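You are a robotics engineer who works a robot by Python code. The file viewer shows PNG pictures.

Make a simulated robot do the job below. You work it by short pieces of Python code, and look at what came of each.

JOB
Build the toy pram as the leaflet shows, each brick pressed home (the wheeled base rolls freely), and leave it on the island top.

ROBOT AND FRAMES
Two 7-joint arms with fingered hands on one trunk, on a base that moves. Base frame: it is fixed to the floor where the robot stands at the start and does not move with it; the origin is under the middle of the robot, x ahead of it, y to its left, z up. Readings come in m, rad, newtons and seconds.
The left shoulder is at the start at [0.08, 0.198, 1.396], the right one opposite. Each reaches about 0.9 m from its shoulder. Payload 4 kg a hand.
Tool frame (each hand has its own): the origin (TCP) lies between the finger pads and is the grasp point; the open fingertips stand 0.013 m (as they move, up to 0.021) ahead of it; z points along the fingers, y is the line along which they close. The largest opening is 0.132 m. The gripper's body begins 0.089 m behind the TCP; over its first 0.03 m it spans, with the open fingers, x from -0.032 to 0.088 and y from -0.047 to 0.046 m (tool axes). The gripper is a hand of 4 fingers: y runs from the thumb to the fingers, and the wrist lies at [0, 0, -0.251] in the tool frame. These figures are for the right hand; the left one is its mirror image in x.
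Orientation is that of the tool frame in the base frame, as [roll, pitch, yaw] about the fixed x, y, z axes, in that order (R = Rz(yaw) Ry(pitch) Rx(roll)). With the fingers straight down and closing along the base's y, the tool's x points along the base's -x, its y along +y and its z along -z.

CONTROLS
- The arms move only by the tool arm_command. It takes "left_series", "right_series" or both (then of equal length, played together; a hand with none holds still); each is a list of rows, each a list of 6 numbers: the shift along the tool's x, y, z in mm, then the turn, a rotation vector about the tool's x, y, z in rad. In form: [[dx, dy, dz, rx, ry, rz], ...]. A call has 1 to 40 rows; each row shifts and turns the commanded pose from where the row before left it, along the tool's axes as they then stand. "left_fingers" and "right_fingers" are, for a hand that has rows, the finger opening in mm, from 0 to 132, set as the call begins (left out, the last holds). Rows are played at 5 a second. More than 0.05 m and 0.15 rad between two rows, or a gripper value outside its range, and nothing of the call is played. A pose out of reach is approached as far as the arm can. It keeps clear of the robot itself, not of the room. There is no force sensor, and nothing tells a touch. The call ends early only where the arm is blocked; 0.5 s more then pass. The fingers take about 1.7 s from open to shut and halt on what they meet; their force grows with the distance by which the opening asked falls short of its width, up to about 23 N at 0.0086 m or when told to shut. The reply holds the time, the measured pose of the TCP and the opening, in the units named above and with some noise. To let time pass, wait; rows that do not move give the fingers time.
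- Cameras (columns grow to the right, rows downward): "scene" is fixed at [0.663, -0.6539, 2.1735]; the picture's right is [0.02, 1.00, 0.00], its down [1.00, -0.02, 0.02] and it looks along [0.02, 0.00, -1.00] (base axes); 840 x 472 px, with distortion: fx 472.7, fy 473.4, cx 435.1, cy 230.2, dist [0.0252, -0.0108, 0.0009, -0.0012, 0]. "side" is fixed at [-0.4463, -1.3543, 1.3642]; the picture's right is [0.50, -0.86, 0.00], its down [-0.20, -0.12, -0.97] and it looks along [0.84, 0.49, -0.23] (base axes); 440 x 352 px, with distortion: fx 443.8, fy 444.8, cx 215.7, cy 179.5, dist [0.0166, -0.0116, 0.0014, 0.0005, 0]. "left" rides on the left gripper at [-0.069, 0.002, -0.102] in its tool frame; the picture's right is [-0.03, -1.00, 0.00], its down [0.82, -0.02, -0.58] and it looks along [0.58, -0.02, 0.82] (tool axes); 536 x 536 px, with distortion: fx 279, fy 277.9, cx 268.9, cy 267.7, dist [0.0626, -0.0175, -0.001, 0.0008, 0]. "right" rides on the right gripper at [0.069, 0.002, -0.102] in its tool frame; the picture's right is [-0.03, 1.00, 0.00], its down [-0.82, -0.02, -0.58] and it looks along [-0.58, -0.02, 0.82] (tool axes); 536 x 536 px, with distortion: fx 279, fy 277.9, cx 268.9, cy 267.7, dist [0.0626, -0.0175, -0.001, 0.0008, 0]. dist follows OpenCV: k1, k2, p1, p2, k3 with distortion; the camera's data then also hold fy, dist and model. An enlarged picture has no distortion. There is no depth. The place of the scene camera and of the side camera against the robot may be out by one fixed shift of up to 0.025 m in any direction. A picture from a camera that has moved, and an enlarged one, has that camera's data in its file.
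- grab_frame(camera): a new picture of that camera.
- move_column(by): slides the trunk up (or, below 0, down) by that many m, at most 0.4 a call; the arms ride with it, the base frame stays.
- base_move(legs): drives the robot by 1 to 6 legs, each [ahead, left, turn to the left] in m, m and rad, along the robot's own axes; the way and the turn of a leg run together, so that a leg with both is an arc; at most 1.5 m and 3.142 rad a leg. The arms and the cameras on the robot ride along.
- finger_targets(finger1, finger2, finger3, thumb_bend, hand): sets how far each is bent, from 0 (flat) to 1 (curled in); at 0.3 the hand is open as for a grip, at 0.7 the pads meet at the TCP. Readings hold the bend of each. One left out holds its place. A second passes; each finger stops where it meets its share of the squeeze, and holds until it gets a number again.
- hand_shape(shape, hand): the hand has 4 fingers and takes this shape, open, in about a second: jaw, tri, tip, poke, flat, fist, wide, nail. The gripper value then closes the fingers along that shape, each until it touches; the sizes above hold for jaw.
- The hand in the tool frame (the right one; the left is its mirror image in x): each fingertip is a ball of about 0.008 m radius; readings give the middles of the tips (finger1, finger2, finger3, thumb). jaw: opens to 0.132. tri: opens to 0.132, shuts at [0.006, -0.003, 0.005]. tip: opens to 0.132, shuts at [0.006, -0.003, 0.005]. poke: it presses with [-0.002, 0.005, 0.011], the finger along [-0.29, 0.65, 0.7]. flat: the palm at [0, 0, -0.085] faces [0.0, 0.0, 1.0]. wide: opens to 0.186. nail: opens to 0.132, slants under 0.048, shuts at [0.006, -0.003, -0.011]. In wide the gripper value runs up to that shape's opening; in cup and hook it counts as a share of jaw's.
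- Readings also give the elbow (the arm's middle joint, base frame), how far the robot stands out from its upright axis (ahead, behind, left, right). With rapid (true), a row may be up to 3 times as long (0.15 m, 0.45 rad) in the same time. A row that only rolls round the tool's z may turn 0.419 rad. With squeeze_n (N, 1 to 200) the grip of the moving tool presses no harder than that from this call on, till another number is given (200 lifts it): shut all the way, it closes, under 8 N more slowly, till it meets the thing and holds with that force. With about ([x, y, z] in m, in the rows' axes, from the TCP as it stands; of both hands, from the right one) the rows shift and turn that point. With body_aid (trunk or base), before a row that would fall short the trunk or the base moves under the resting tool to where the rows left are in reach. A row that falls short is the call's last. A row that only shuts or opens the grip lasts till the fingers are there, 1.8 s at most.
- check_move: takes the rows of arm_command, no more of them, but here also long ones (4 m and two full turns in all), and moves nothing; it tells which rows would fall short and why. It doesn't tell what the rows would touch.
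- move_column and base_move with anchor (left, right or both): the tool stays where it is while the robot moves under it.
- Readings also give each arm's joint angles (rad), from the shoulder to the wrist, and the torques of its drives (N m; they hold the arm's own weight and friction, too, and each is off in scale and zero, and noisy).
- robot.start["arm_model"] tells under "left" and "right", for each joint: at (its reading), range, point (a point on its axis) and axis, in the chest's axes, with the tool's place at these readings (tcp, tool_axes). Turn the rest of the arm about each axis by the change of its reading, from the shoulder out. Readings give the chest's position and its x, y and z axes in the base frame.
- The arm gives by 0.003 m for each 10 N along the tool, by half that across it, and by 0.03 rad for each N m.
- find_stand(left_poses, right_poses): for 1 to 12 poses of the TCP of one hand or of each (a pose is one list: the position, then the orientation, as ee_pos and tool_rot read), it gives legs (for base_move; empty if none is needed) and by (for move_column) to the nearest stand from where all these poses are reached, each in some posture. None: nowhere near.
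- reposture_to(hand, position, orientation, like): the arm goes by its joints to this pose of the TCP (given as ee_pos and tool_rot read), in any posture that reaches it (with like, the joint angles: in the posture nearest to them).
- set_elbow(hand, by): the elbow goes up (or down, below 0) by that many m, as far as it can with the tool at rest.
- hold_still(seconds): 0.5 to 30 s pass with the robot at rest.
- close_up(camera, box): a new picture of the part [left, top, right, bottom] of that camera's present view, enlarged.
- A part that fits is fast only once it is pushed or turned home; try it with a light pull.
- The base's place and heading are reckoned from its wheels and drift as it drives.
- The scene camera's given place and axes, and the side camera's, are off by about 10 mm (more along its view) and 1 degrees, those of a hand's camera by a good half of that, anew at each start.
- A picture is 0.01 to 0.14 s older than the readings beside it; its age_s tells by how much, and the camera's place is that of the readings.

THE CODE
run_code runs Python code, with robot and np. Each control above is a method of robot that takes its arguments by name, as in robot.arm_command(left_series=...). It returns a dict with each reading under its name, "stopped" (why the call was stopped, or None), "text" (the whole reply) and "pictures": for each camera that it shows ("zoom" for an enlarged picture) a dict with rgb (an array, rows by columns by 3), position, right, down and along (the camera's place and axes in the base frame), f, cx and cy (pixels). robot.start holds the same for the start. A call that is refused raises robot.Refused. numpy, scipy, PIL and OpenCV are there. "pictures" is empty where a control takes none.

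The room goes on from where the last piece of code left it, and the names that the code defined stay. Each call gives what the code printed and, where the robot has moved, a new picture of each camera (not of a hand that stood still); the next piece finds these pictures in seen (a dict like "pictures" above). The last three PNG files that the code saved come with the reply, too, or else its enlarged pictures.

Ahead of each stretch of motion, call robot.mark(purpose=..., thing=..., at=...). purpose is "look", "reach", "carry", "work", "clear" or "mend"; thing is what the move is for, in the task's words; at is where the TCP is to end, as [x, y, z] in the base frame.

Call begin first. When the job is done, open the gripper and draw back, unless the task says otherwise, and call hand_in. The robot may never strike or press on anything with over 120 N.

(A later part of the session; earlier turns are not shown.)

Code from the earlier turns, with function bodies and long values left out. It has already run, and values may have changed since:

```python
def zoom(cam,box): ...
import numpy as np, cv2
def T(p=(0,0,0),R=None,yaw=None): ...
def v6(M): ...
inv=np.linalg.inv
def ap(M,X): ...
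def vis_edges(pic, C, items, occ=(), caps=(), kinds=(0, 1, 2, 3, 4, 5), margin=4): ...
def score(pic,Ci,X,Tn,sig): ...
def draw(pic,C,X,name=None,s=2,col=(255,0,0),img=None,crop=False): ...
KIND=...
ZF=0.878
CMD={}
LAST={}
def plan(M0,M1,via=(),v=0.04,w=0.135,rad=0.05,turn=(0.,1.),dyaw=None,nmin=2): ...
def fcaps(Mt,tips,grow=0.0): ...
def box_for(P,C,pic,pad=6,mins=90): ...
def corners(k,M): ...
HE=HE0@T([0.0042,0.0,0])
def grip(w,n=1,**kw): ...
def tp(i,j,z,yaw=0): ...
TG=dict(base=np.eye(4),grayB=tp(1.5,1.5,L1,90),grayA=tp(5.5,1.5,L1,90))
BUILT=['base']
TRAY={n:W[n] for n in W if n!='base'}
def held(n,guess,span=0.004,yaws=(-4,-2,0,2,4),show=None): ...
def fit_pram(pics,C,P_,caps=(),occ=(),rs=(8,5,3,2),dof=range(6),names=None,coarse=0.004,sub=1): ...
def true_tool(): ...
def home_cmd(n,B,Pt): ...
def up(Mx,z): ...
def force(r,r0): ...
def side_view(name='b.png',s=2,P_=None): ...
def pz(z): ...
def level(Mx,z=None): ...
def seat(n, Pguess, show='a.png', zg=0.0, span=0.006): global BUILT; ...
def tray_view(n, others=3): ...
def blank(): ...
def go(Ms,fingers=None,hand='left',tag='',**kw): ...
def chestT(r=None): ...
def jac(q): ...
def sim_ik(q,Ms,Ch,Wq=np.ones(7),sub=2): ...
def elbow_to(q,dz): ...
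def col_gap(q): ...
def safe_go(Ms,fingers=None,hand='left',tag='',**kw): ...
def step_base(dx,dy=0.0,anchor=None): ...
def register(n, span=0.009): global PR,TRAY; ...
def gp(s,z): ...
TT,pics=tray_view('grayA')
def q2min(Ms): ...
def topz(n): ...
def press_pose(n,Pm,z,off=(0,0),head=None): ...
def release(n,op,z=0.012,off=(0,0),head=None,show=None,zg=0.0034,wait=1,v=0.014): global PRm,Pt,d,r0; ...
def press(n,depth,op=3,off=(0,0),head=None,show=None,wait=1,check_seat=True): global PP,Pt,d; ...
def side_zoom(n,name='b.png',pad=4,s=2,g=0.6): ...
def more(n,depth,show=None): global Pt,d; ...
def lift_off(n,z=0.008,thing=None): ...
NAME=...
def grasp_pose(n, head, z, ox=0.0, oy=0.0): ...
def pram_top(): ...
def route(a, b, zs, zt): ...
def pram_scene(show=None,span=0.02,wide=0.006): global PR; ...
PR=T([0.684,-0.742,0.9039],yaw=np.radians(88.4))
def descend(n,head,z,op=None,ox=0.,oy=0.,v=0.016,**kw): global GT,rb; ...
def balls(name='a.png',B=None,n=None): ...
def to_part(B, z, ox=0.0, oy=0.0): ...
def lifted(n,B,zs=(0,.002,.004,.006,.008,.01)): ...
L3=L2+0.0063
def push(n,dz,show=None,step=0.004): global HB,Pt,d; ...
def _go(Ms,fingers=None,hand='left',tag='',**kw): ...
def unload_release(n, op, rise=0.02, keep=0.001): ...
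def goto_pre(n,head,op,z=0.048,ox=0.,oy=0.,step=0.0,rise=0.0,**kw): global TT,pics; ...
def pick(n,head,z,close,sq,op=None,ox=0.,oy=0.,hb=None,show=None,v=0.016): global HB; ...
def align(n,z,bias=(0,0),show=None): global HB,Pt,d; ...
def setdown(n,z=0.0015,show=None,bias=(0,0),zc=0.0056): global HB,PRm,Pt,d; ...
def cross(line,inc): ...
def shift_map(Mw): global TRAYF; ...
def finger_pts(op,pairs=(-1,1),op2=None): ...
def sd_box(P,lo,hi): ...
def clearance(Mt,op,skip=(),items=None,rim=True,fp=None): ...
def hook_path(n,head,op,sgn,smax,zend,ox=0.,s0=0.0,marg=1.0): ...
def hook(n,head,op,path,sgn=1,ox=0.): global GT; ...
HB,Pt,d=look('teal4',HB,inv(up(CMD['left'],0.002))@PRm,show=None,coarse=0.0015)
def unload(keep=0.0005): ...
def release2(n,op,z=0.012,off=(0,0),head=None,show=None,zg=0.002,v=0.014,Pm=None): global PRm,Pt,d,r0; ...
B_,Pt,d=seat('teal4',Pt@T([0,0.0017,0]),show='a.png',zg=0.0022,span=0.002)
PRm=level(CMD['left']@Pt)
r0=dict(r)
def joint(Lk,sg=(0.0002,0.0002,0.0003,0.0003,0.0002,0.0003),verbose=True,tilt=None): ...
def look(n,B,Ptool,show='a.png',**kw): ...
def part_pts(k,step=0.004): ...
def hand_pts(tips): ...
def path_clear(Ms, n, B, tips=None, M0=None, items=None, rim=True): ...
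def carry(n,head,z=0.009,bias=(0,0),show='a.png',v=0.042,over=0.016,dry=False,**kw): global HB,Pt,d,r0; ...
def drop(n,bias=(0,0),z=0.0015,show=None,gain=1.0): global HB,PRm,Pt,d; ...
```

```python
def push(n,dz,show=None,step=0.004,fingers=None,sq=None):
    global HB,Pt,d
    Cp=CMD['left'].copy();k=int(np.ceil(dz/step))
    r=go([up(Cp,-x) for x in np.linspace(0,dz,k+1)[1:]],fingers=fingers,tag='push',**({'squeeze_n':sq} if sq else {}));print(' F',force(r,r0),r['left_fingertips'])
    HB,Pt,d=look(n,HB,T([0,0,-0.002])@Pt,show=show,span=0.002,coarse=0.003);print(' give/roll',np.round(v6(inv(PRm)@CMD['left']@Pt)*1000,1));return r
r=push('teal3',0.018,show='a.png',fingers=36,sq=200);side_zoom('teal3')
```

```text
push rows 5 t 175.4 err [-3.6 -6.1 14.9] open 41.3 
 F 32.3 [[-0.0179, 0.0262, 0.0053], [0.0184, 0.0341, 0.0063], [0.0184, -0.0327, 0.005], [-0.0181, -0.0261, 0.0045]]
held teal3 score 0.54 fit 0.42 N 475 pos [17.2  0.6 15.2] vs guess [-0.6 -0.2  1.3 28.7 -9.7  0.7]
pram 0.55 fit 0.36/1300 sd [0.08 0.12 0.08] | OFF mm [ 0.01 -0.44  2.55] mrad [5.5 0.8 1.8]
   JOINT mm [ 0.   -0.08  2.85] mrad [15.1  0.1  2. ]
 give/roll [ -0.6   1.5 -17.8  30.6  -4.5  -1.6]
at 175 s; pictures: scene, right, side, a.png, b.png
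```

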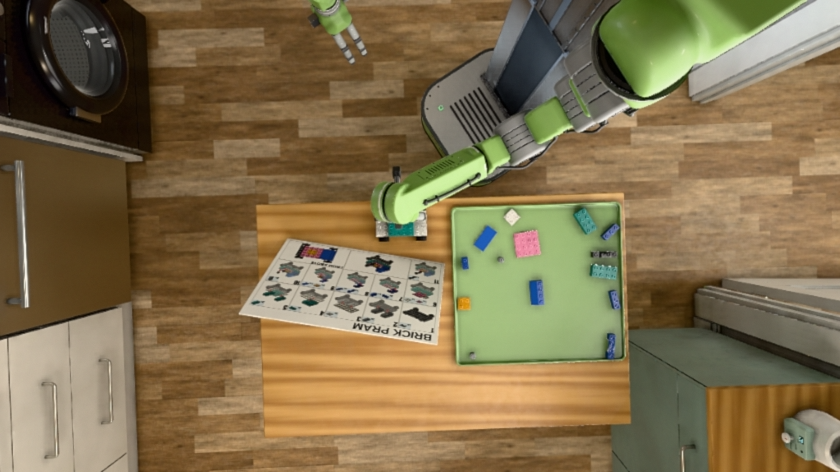

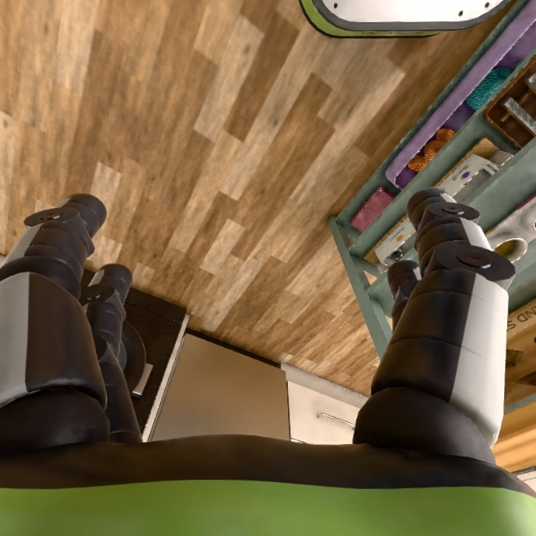

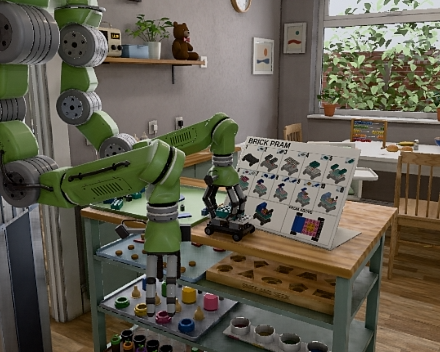

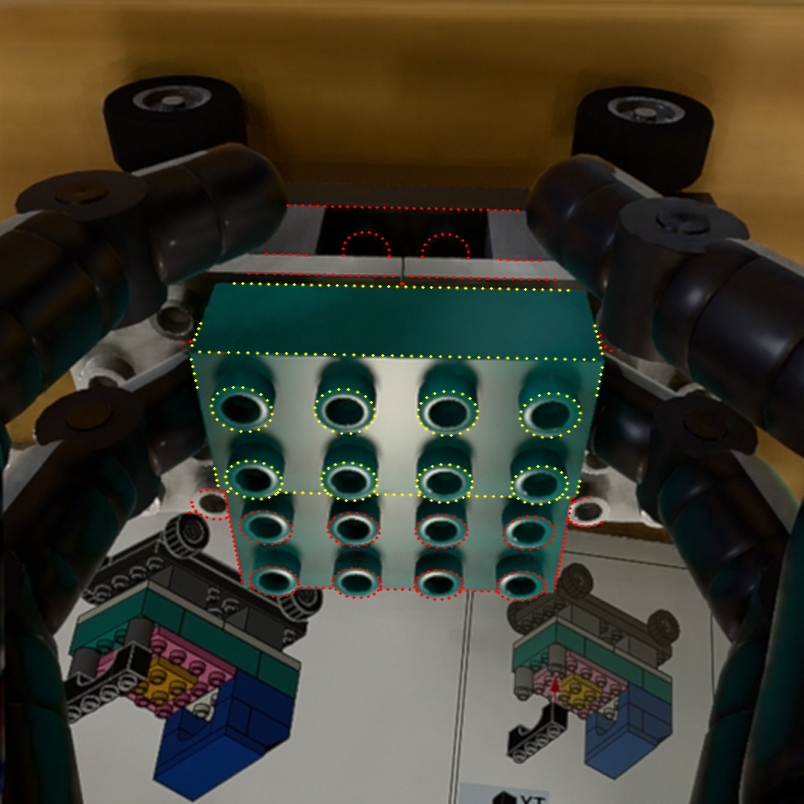

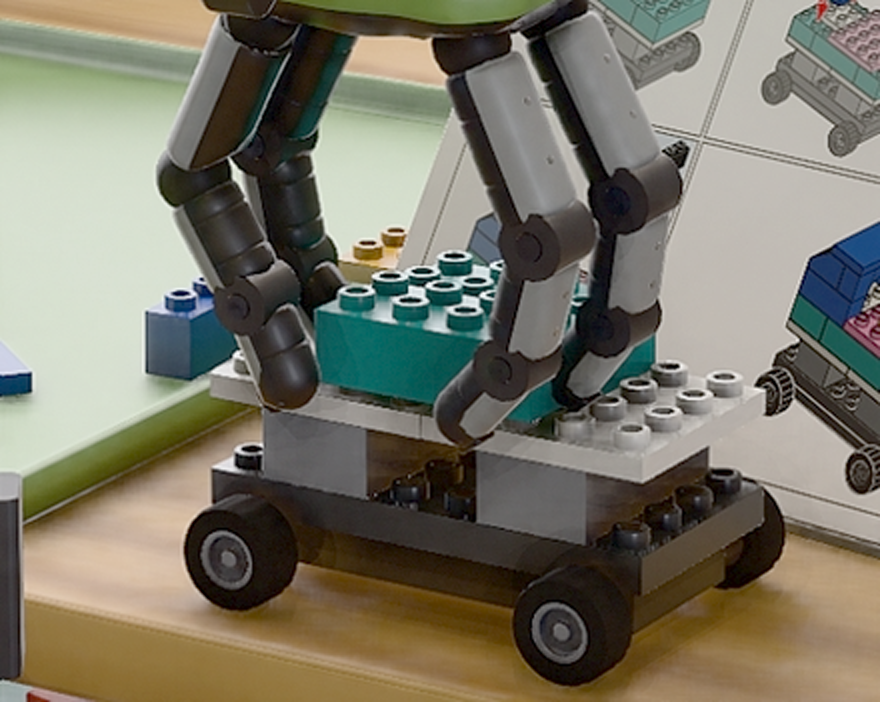

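```python
def unload(keep=0.0005):
    give=-v6(inv(PRm)@CMD['left']@Pt)[2];Cp=CMD['left'].copy();dz=give-keep;k=max(1,int(np.ceil(dz/0.009)))
    return go([up(Cp,x) for x in np.linspace(0,dz,k+1)[1:]],tag='unload')
def seat2(n,Pguess,show='a.png',zg=0.0,span=0.008):
    # wide coarse search of the whole pram first
    f=robot.grab_frame(camera='left')['pictures']['left'];caps=fcaps(np.eye(4),LAST['left_fingertips'],-0.0005)
    items=lambda P_:[(KIND[m],P_@TG[m]) for m in BUILT if m!=n]+[(KIND[n],P_@TG[n]@T([0,0,zg]))]
    allc=np.vstack([corners(k,M_) for k,M_ in items(Pguess)]);allc=allc[ap(inv(HE),allc)[:,2]>0.03]
    q=zoom('left',box_for(allc,HE,f,pad=24));X,Tn,K=vis_edges(q,HE,items(Pguess),(),caps,kinds=(0,1,2,3,4));st=max(1,len(X)//400)
    Xl=ap(inv(Pguess),X[::st]);Tl=Tn[::st]@Pguess[:3,:3];g=np.arange(-span,span+1e-6,0.0008);Dx=np.array([[a,b,c] for a in g for b in g for c in(-.0012,0,.0012)]);best=(-9,)
    for a in np.radians([-2,-1,0,1,2]):
        Ma=Pguess@T(yaw=a);s=score(q,inv(HE),ap(Ma,Xl)[None]+(Dx@Pguess[:3,:3].T)[:,None],(Tl@Ma[:3,:3].T)[None],2.5);i=s.argmax()
        if s[i]>best[0]: best=(s[i],Pguess@T(Dx[i],yaw=a))
    print(' coarse %.2f'%best[0]);return seat(n,best[1],show=show,zg=zg,span=0.0012)
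def release2(n,op,z=0.012,off=(0,0),head=None,show=None,zg=0.002,v=0.014,Pm=None):
    global PRm,Pt,d,r0
    Cp=CMD['left'].copy();Pm=level(Cp@Pt,PRm[2,3]) if Pm is None else Pm;e=press_pose(n,Pm,z,off,head)
    r=go([up(Cp,0.0005),up(Cp,0.004)]+plan(up(Cp,0.004),e,[Cp[:3,3]+[0,0,0.8*(e[2,3]-Cp[2,3])]],v=v,rad=0.01,turn=(0.45,1)),fingers=op,tag='let go',squeeze_n=200);r0=dict(r)
    B_,Pt,d=seat2(n,inv(CMD['left'])@Pm,show=show,zg=zg);print(' rolled',np.round(v6(inv(Pm)@CMD['left']@Pt)*1000,1));PRm=level(CMD['left']@Pt);return r
r=unload()
r=release2('teal3',69,z=0.014,off=(0,0.018),show='a.png',zg=0.0026,Pm=PRm)
```

```text
unload rows 2 t 176.4 err [-3.4 -4.5  2.4] open 37.6 
let go rows 6 t 180.5 err [-4.5 -4.3 -1.6] open 69.2 
 coarse 0.50
seat teal3 pram 0.40/2438 part 0.57 0.38/525 off mm [-0.05 -0.37  2.63] mrad [6.9 2.7 0.9]
 rolled [ 4.4  0.9 -0.7  0.8  5.9 -0.9]
at 181 s; pictures: scene, left, side, a.png
```

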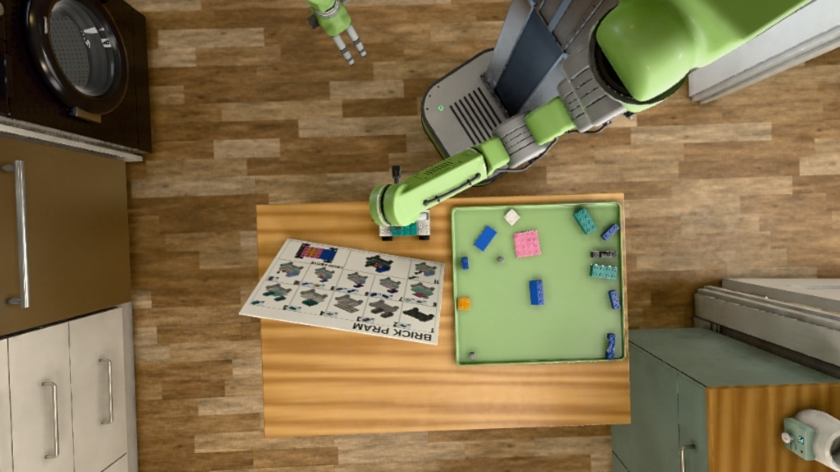

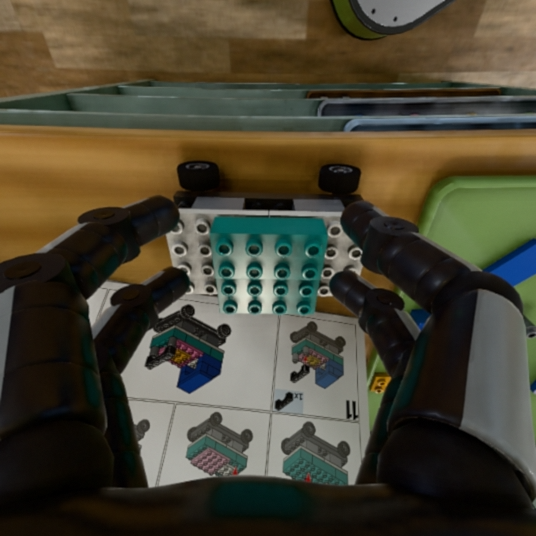

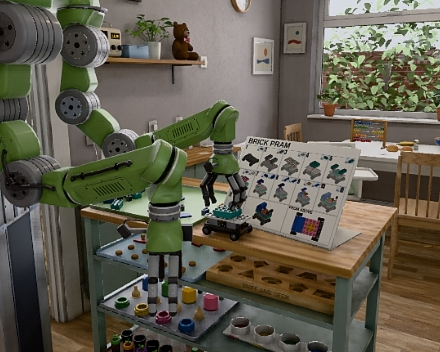

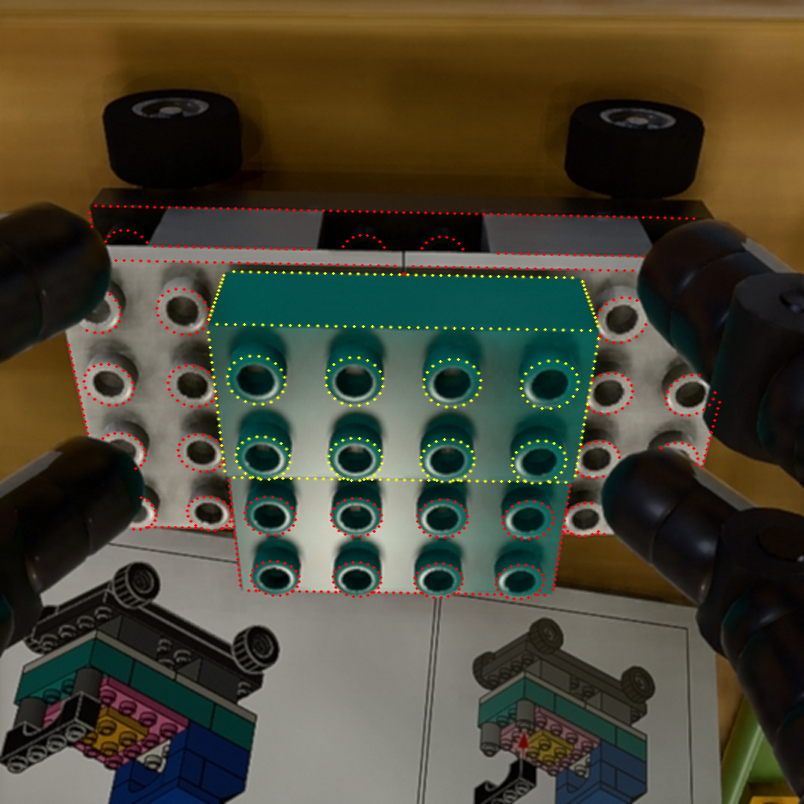

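```python
def top_press(n,depth,off=(0,0),head=None,show='a.png',nclose=3,op=3,z=0.012):
    global r0
    robot.mark(purpose='work',thing=NAME[n],at=[float(v) for v in press_pose(n,PRm,0,off,head)[:3,3]])
    e=press_pose(n,PRm,z,off,head)
    r=go(plan(CMD['left'],e,v=0.01,nmin=nclose),fingers=op,tag='close',squeeze_n=200);r0=dict(r);print(r['left_fingertips'])
    return press(n,depth,op=None,off=off,head=head,wait=0,show=show)
r=top_press('teal3',0.016,off=(0,0.018),nclose=4);side_zoom('teal3')
```

```text
close rows 4 t 183.8 err [-3.5 -3.6 -1.1] open 3.4 
[[-0.0182, 0.0088, 0.0052], [0.0184, 0.0106, 0.0052], [0.018, -0.0092, 0.0054], [-0.0192, -0.01, 0.0043]]
press rows 8 t 185.8 err [-3.2 -6.3 16.4] open 4.1 
 F 35.5 [[-0.0182, 0.0088, 0.0052], [0.0187, 0.0102, 0.0028], [0.018, -0.009, 0.0039], [-0.0192, -0.01, 0.0043]]
seat teal3 pram 0.42/497 part 0.33 0.39/96 off mm [ 0.38 -0.06 -0.38] mrad [12.8 -5.9 36.9]
 give/roll [  0.2   2.5 -17.7  34.9 -15.7  -3.6]
at 186 s; pictures: scene, right, left, side, a.png, b.png
```

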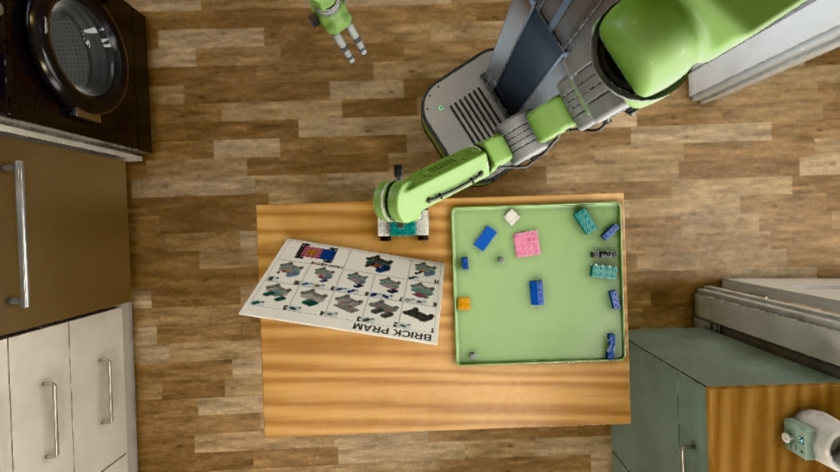

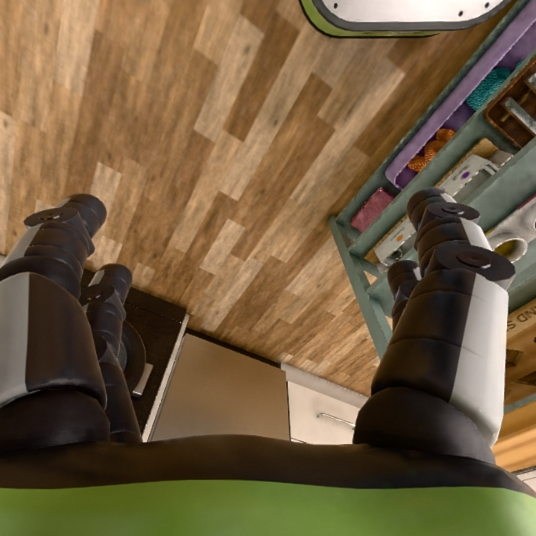

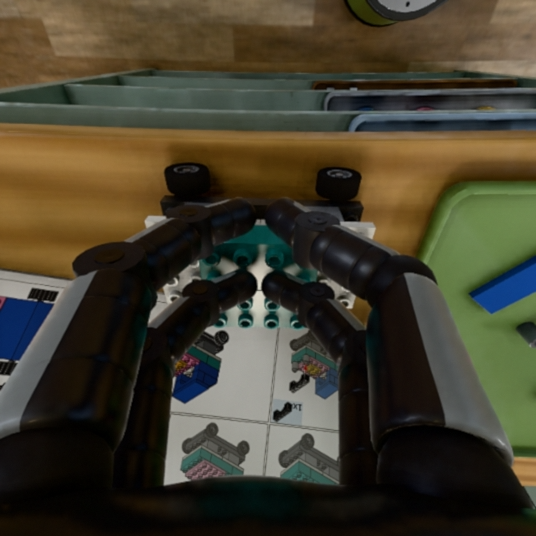

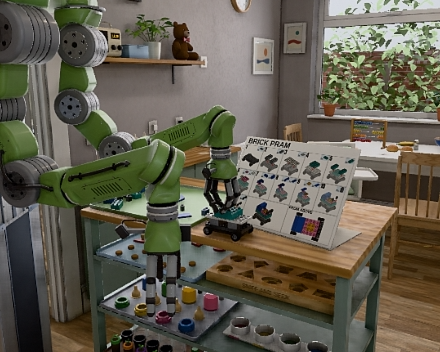

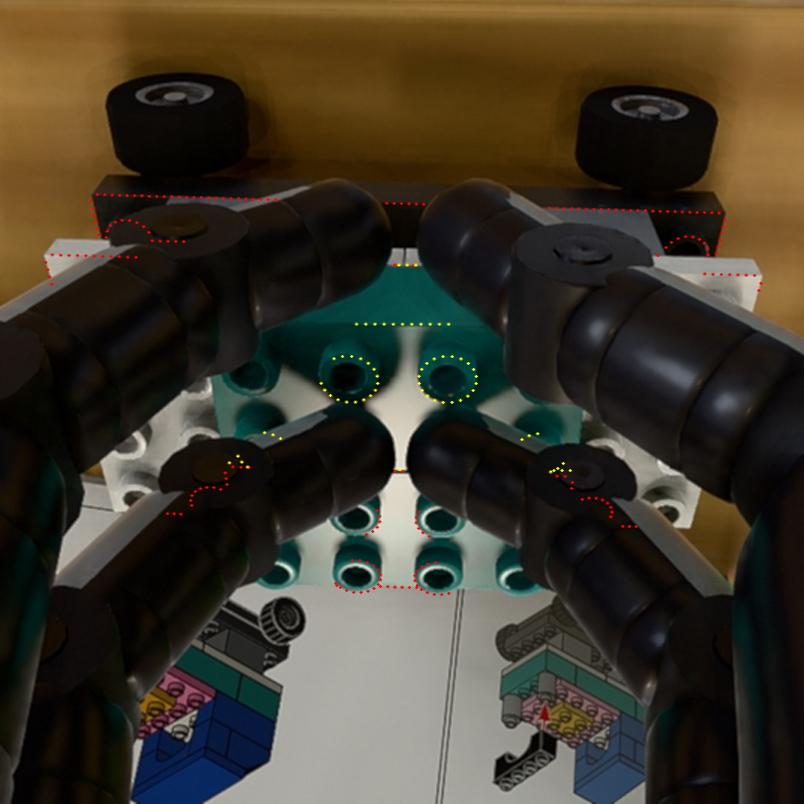

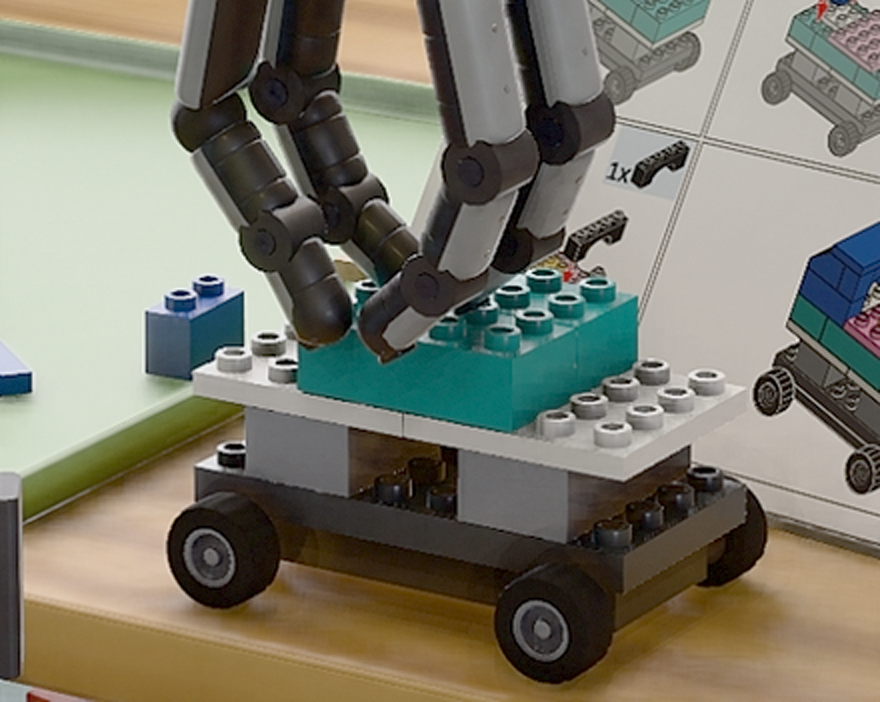

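```python
TG['teal2']=tp(0.5,1.5,L3,90);TG['teal1']=tp(6.5,1.5,L3,90)
for op in (0.070,0.074):
    print(op,clearance(grasp_pose('teal2',169,0.017,-0.018),op,['teal2']))
    for sgn in (1,-1):
        print(sgn,hook_path('teal2',169,op,sgn,0.010,0.0168,ox=-0.018,s0=-0.002))
print(grasp_pose('teal2',169,0.017,-0.018))
```

```text
0.07 {'rim': -2.9, 'blue3b': 2.7}
1 [(np.float64(-0.002), np.float64(0.0283), {'rim': 1.4, 'blue3b': 4.7}), (np.float64(0.001), np.float64(0.0243), {'rim': 1.0, 'blue3b': 2.1}), (np.float64(0.004), np.float64(0.0208), {'rim': 1.3, 'blue3b': 0.8}), (np.float64(0.007), np.float64(0.0168), {'rim': 2.8, 'blue3b': 0.4}), (np.float64(0.01), np.float64(0.0168), {'rim': 5.5, 'blue3b': 0.4})]
-1 [(np.float64(-0.002), np.float64(0.0243), {'rim': 1.3, 'blue3b': 1.6}), (np.float64(0.001), np.float64(0.0283), {'rim': 1.4, 'blue3b': 4.1}), (np.float64(0.004), np.float64(0.0283), {'rim': 1.4}), (np.float64(0.007), np.float64(0.0283), {'rim': 1.4}), (np.float64(0.01), np.float64(0.0283), {'rim': 1.4})]
0.074 {'rim': -4.8, 'blue3b': 4.0}
1 [(np.float64(-0.002), np.float64(0.0278), {'rim': 1.0}), (np.float64(0.001), np.float64(0.0278), {'rim': 1.0, 'blue3b': 3.9}), (np.float64(0.004), np.float64(0.0243), {'rim': 1.4, 'blue3b': 1.6}), (np.float64(0.007), np.float64(0.0168), {'rim': 1.1, 'blue3b': 0.5}), (np.float64(0.01), np.float64(0.0168), {'rim': 3.8, 'blue3b': 0.4})]
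-1 [(np.float64(-0.002), np.float64(0.0278), {'rim': 1.2, 'blue3b': 3.3}), (np.float64(0.001), np.float64(0.0278), {'rim': 1.0, 'blue3b': 5.3}), (np.float64(0.004), np.float64(0.0278), {'rim': 1.0}), (np.float64(0.007), np.float64(0.0278), {'rim': 1.0}), (np.float64(0.01), np.float64(0.0278), {'rim': 1.0})]
[[ 0.9819 -0.1894  0.      0.8474]
 [-0.1894 -0.9819  0.     -0.2355]
 [ 0.      0.     -1.      0.9037]
 [ 0.      0.      0.      1.    ]]
at 186 s; pictures: none, as the robot has not moved
```

```python
r=lift_off('teal3',0.016)
r=goto_pre('teal2',169,70,ox=-0.016)
print(hook_path('teal2',169,0.070,1,0.008,0.0168,ox=-0.016,s0=0.0))
```

```text
lift off rows 5 t 187.3 err [-3.8 -2.1 -0.5] open 3.0 
rows 17 leaflet 0.095 q2 -0.67 heading 169.1
Traceback (most recent call last):
  File "code107", line 3, in <module>
    r=goto_pre('teal2',169,70,ox=-0.016)
  File "code71", line 21, in goto_pre
    Ms=P0+plan(M0,pre,via,rad=0.06,turn=(0.1,0.92));lc=leaf_clear(Ms,max(LAST['left_opening'],(op or 0)/1000));q2=q2min(Ms);print('rows',len(Ms),'leaflet',round(lc,3),'q2',q2,'heading',round(np.degrees(hd(pre)),1));assert lc>0.012 and q2>-0.64
                                                                                                                                                                                                                              ^^^^^^^^^^^^^^^^^^^^^
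AssertionError
at 187 s; pictures: scene, right, left, side
```

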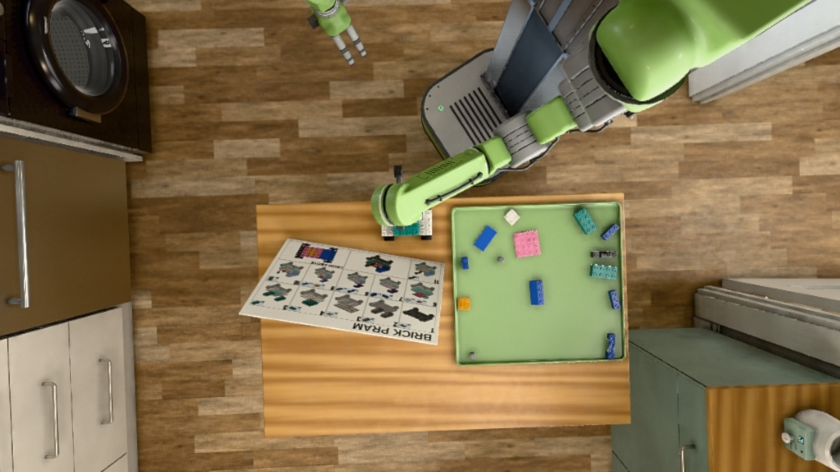

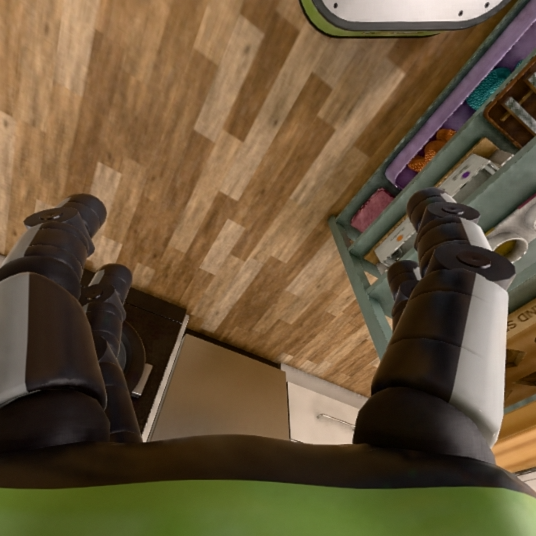

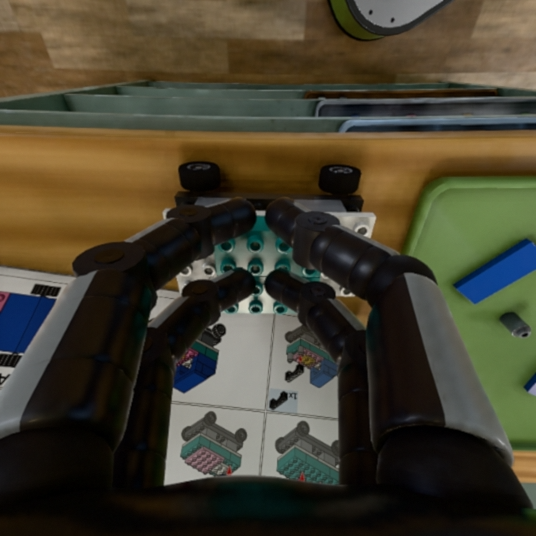

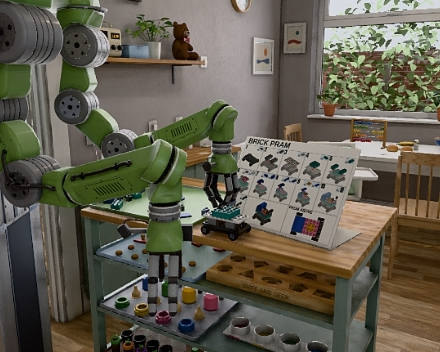

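```python
r=goto_pre('teal2',169,70,ox=-0.016,step=-0.105)
print(hook_path('teal2',169,0.070,1,0.008,0.0168,ox=-0.016,s0=0.0))
```

```text
rows 18 leaflet 0.071 q2 -0.52 heading 169.1
pre teal2 rows 18 t 192.2 err [-5.  -2.6 -1.3] open 69.8 
base None [ 0.1553 -0.4236 -1.06  ] 193.9
 cmd vs readings [-2.   0.5 -0.8 -3.5  7.2 -1.4] [-1.3 -0.7 -1.7 -3.6  6.  -2.5]
register 0.43 [-0.0013  0.0009 -0.0015]
tray view ['teal2', 'blackarch', 'blue3b', 'bluearch'] score 0.50 fit 0.55 true-cmd [-6.  -1.3  5.7] [-4.6 -8.4  1.9] part moved [0. 0. 1.]
[(np.float64(0.0), np.float64(0.0278), {'rim': 1.0, 'blue3b': 4.9}), (np.float64(0.002), np.float64(0.0243), {'rim': 1.2, 'blue3b': 3.5}), (np.float64(0.004), np.float64(0.0208), {'rim': 1.2, 'blue3b': 2.8}), (np.float64(0.006), np.float64(0.0168), {'rim': 1.7, 'blue3b': 2.5}), (np.float64(0.008), np.float64(0.0168), {'rim': 3.4, 'blue3b': 2.5})]
at 194 s; pictures: scene, right, left, side, n.png
```

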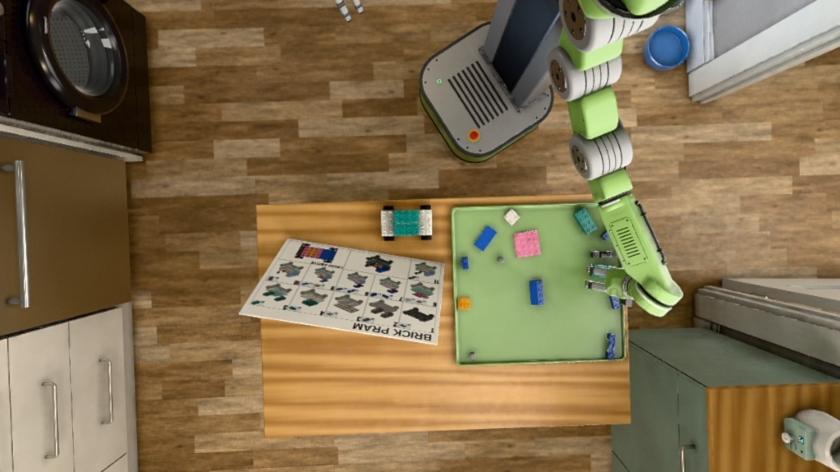

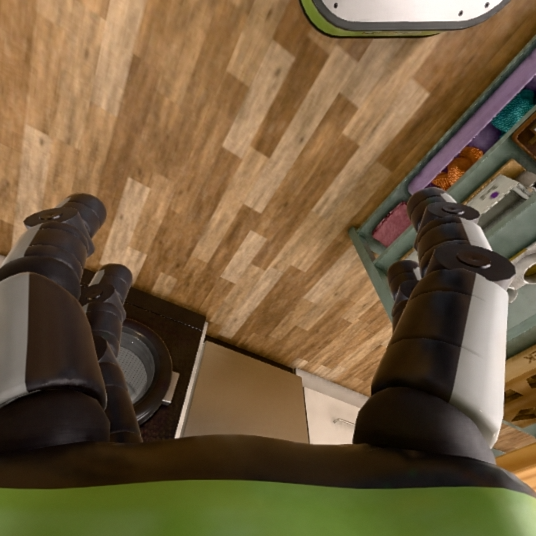

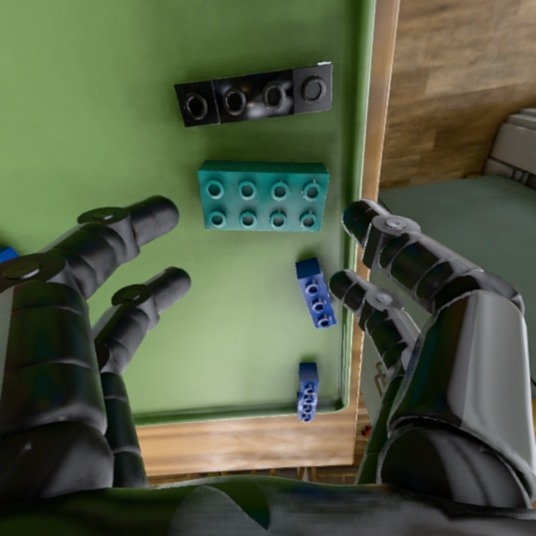

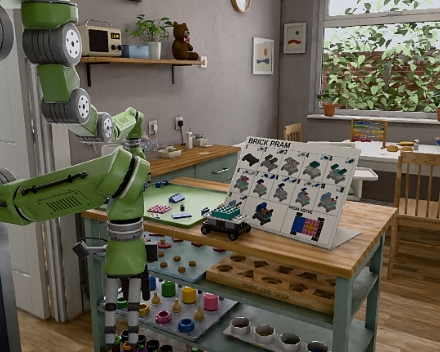

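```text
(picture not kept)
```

```python
print(ZF,TRAY['teal2'][:3,3],PR[:3,3],TT[:3,3],CMD['left'][:3,3],LAST['left_ee_pos'])
TT,pics=tray_view('teal2',3)
f=robot.grab_frame(camera='left')['pictures']['left'];C=TT@HE
p=zoom('left',box_for(np.vstack([corners(KIND[m],TRAY[m]) for m in('teal2','blackarch','blue3b')]),C,f,pad=14))
X,Tn,K=vis_edges(p,C,[(KIND[m],TRAY[m]) for m in('teal2','blackarch','blue3b')],kinds=(0,2,3,4));draw(p,C,X,'a.png',2)
```

```text
0.881490635927263 [ 0.8299 -0.2319  0.8815] [ 0.6684 -0.7497  0.9021] [ 0.8427 -0.2355  0.9347] [ 0.8472 -0.2335  0.9327] [0.8415, -0.2346, 0.9364]
tray view ['teal2', 'blackarch', 'blue3b', 'bluearch'] score 0.62 fit 0.54 true-cmd [-5.  -1.9  2.3] [-4.6  6.2  0. ] part moved [ 0.  -0.  -1.1]
at 194 s; pictures: n.png, a.png
```

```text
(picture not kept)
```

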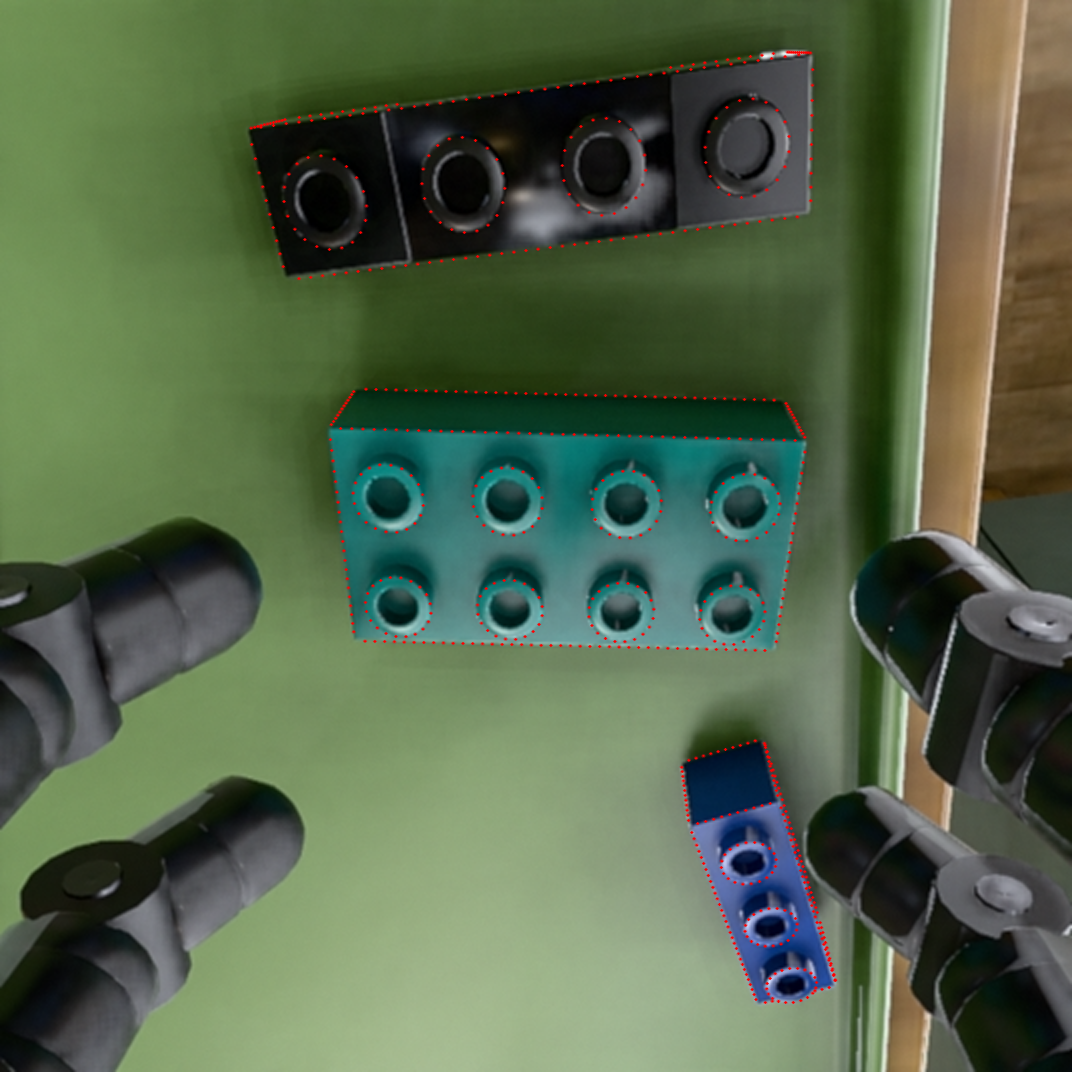

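```python
def close_on(n,w,sq,hb,show='a.png',shift=None):
    global HB
    r=grip(w,squeeze_n=sq);print(r['left_fingertips'])
    g=inv(GT)@TRAY[n];g[2,3]=hb
    if shift is not None: g[1,3]=shift
    HB,p=held(n,g,span=0.004)
    if show: balls(show,HB,n)
    return r
rp=dict(LAST)
r=hook('teal2',169,70,[(0,0.040),(0,0.031),(0.002,0.026),(0.0045,0.0215),(0.007,0.0185),(0.0075,0.0172)],sgn=1,ox=-0.016);print(force(r,rp))
r=close_on('teal2',40,14,0.0175,shift=0)
```

```text
hook rows 6 t 195.5 err [-2.  -0.6  3. ] open 70.1 
5.0
grip 40 rows 1 t 196.8 err [-2.2 -0.6  3.1] open 40.9 
[[-0.018, 0.0338, 0.0052], [0.0186, 0.0094, 0.0002], [0.0184, -0.0094, -0.0008], [-0.0176, -0.0328, 0.0049]]
held teal2 score 0.57 fit 0.35 N 544 pos [-20.2   0.7  16.3] vs guess [ -0.7   4.2   1.2 -11.7  -0.7   4.2]
at 197 s; pictures: scene, right, left, side, a.png
```

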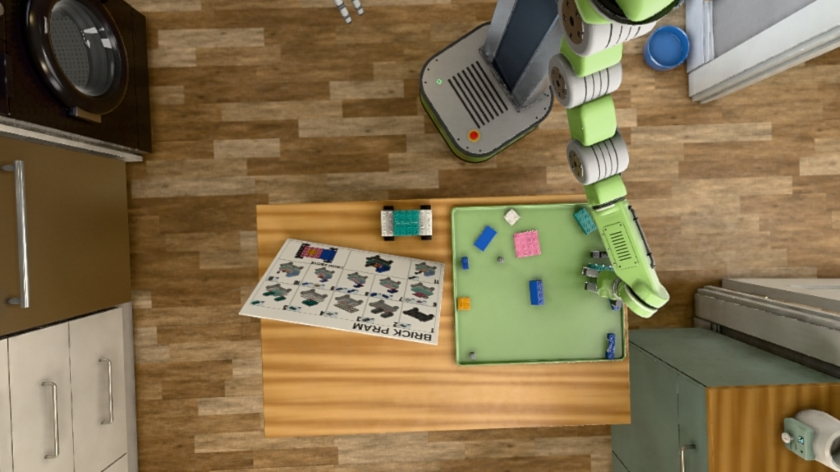

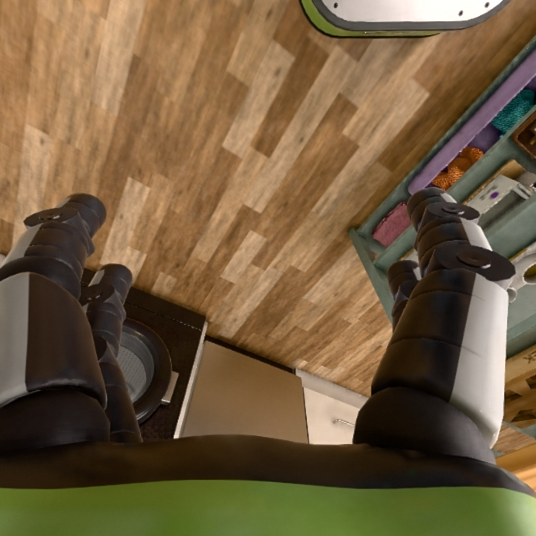

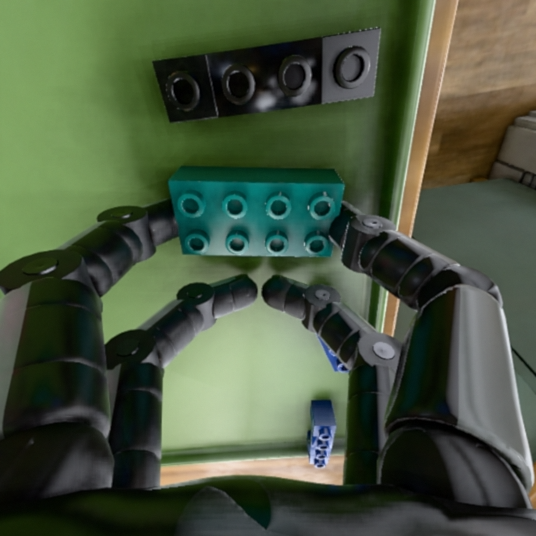

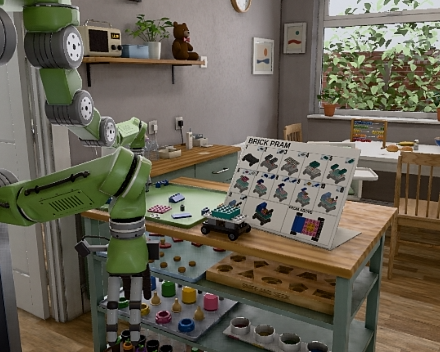

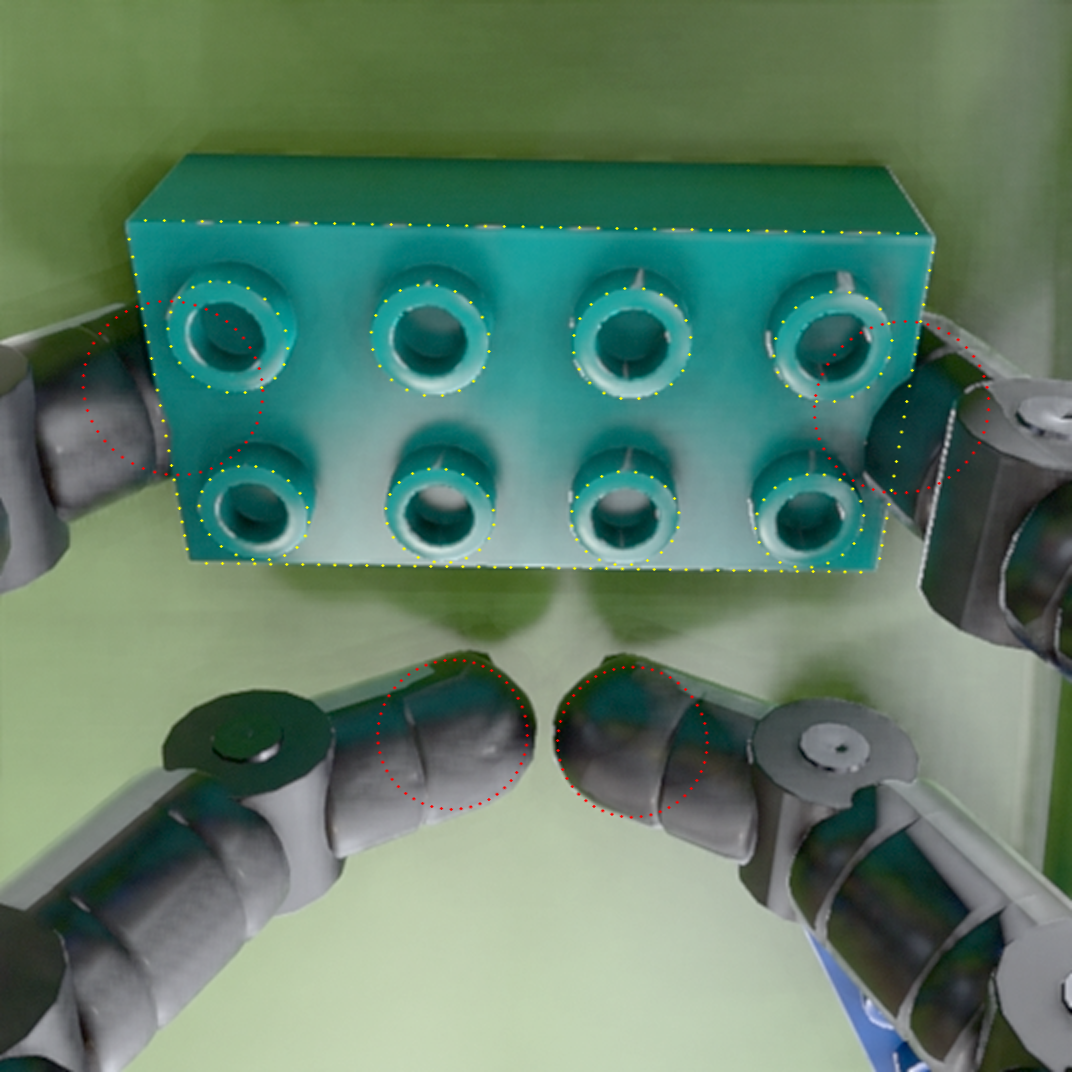

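```python
r=carry('teal2',87,z=0.010,bias=(-0.0055,0),over=0.022)
```

```text
scene pram: score 0.65 fit 0.22/2348 [ 0.6678 -0.7399  0.9021] 87.44
rows 18 leaflet 0.057 q2 -0.21 heading 87.2
 gaps [(16, {'teal4': 5.4, 'teal3': 5.4}), (17, {'teal4': 5.7, 'teal3': 5.7, 'white1': 5.6})]
hover teal2 rows 18 t 200.9 err [-2.5 -2.6  2.5] open 42.2 
held teal2 score 0.60 fit 0.35 N 538 pos [-19.9   1.3  17.5] vs guess [-0.6 -0.2 -1.2 -0.2  2.8 -4. ]
pram 0.66 fit 0.36/1052 sd [0.14 0.14 0.12] | OFF mm [-6.1  -2.1   7.36] mrad [ 4.6 -1.  -5. ]
   JOINT mm [-5.68 -2.13  7.24] mrad [  1.4 -13.4  -5. ]
 true-cmd [-1.8 -2.5 -0.4]
at 201 s; pictures: scene, left, side, a.png
```

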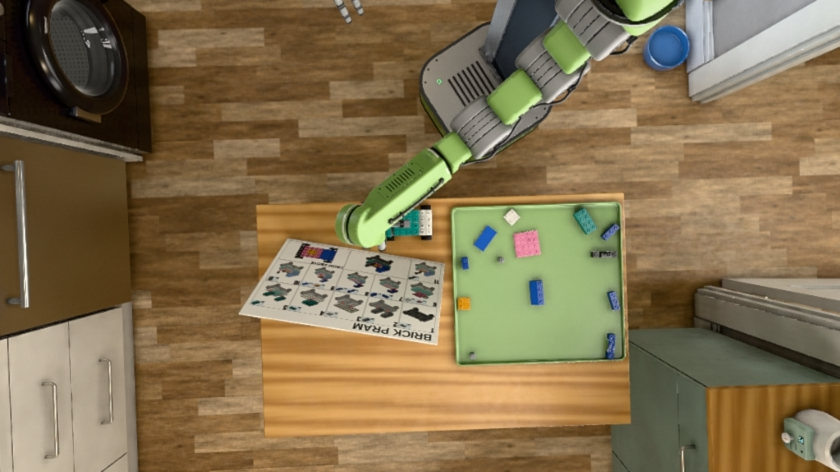

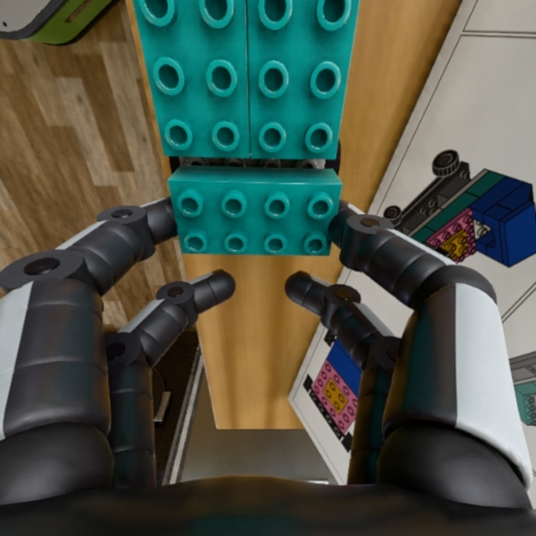

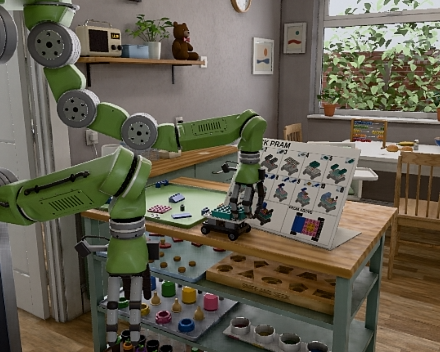

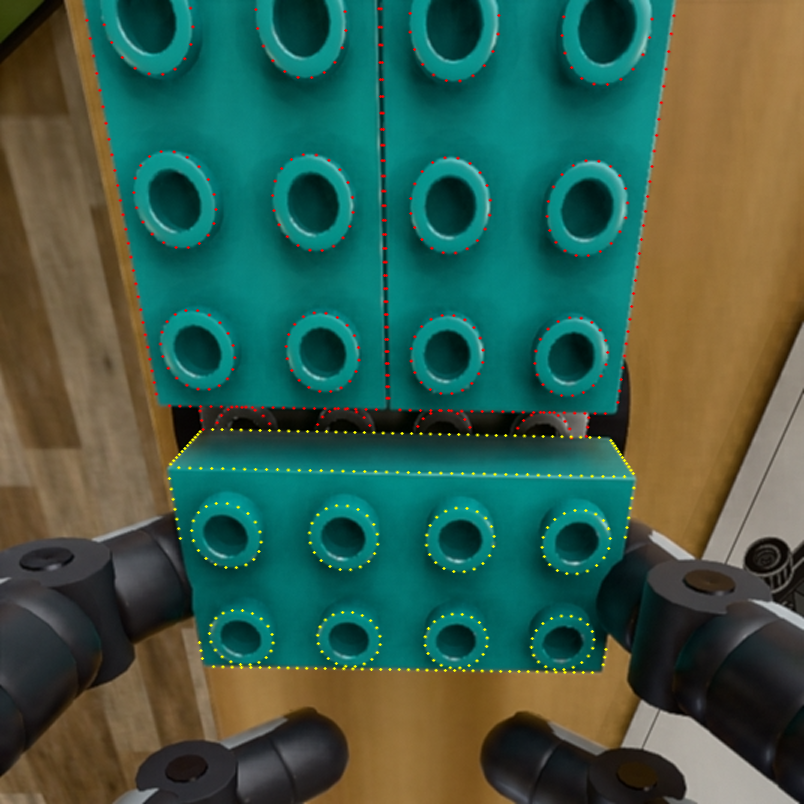

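```python
def align2(n,z,bias=(0,0),show=None,tilt=0.0,v=0.01):
    global HB,Pt,d
    Cp=CMD['left'].copy();Pm=Cp@Pt;c=(Cp@HB)[:3,3];R=Pm[:3,:3]
    from scipy.spatial.transform import Rotation as Ro
    M_=np.eye(4);M_[:3,:3]=Ro.from_rotvec(R@(-d[3:]*[tilt,tilt,0 if KIND[n][0]=='round' else 1])).as_matrix()
    sh=R@np.r_[np.array(bias)-d[:2],0]+[0,0,z-d[2]]
    r=go(plan(Cp,T(c+sh)@M_@T(-c)@Cp,v=v,w=0.04,nmin=2),tag='align')
    HB,Pt,d=look(n,HB,inv(CMD['left'])@Pm,show=show,coarse=0.0015)
    if not show: blank()
    return r
r=align2('teal2',0.0058,bias=(-0.0005,-0.0003))
```

```text
align rows 2 t 201.8 err [-2.  -3.3  2.4] open 42.0 
held teal2 score 0.60 fit 0.32 N 493 pos [-20.2   1.3  17.4] vs guess [ 0.1  0.  -0.5  5.9  2.2 -1. ]
pram 0.67 fit 0.36/1048 sd [0.28 0.19 0.12] | OFF mm [ 0.01 -0.7   6.36] mrad [10.9  0.2  2.2]
   JOINT mm [ 0.07 -0.84  6.31] mrad [1.6 2.1 3.5]
at 202 s; pictures: scene, left, side, n.png
```

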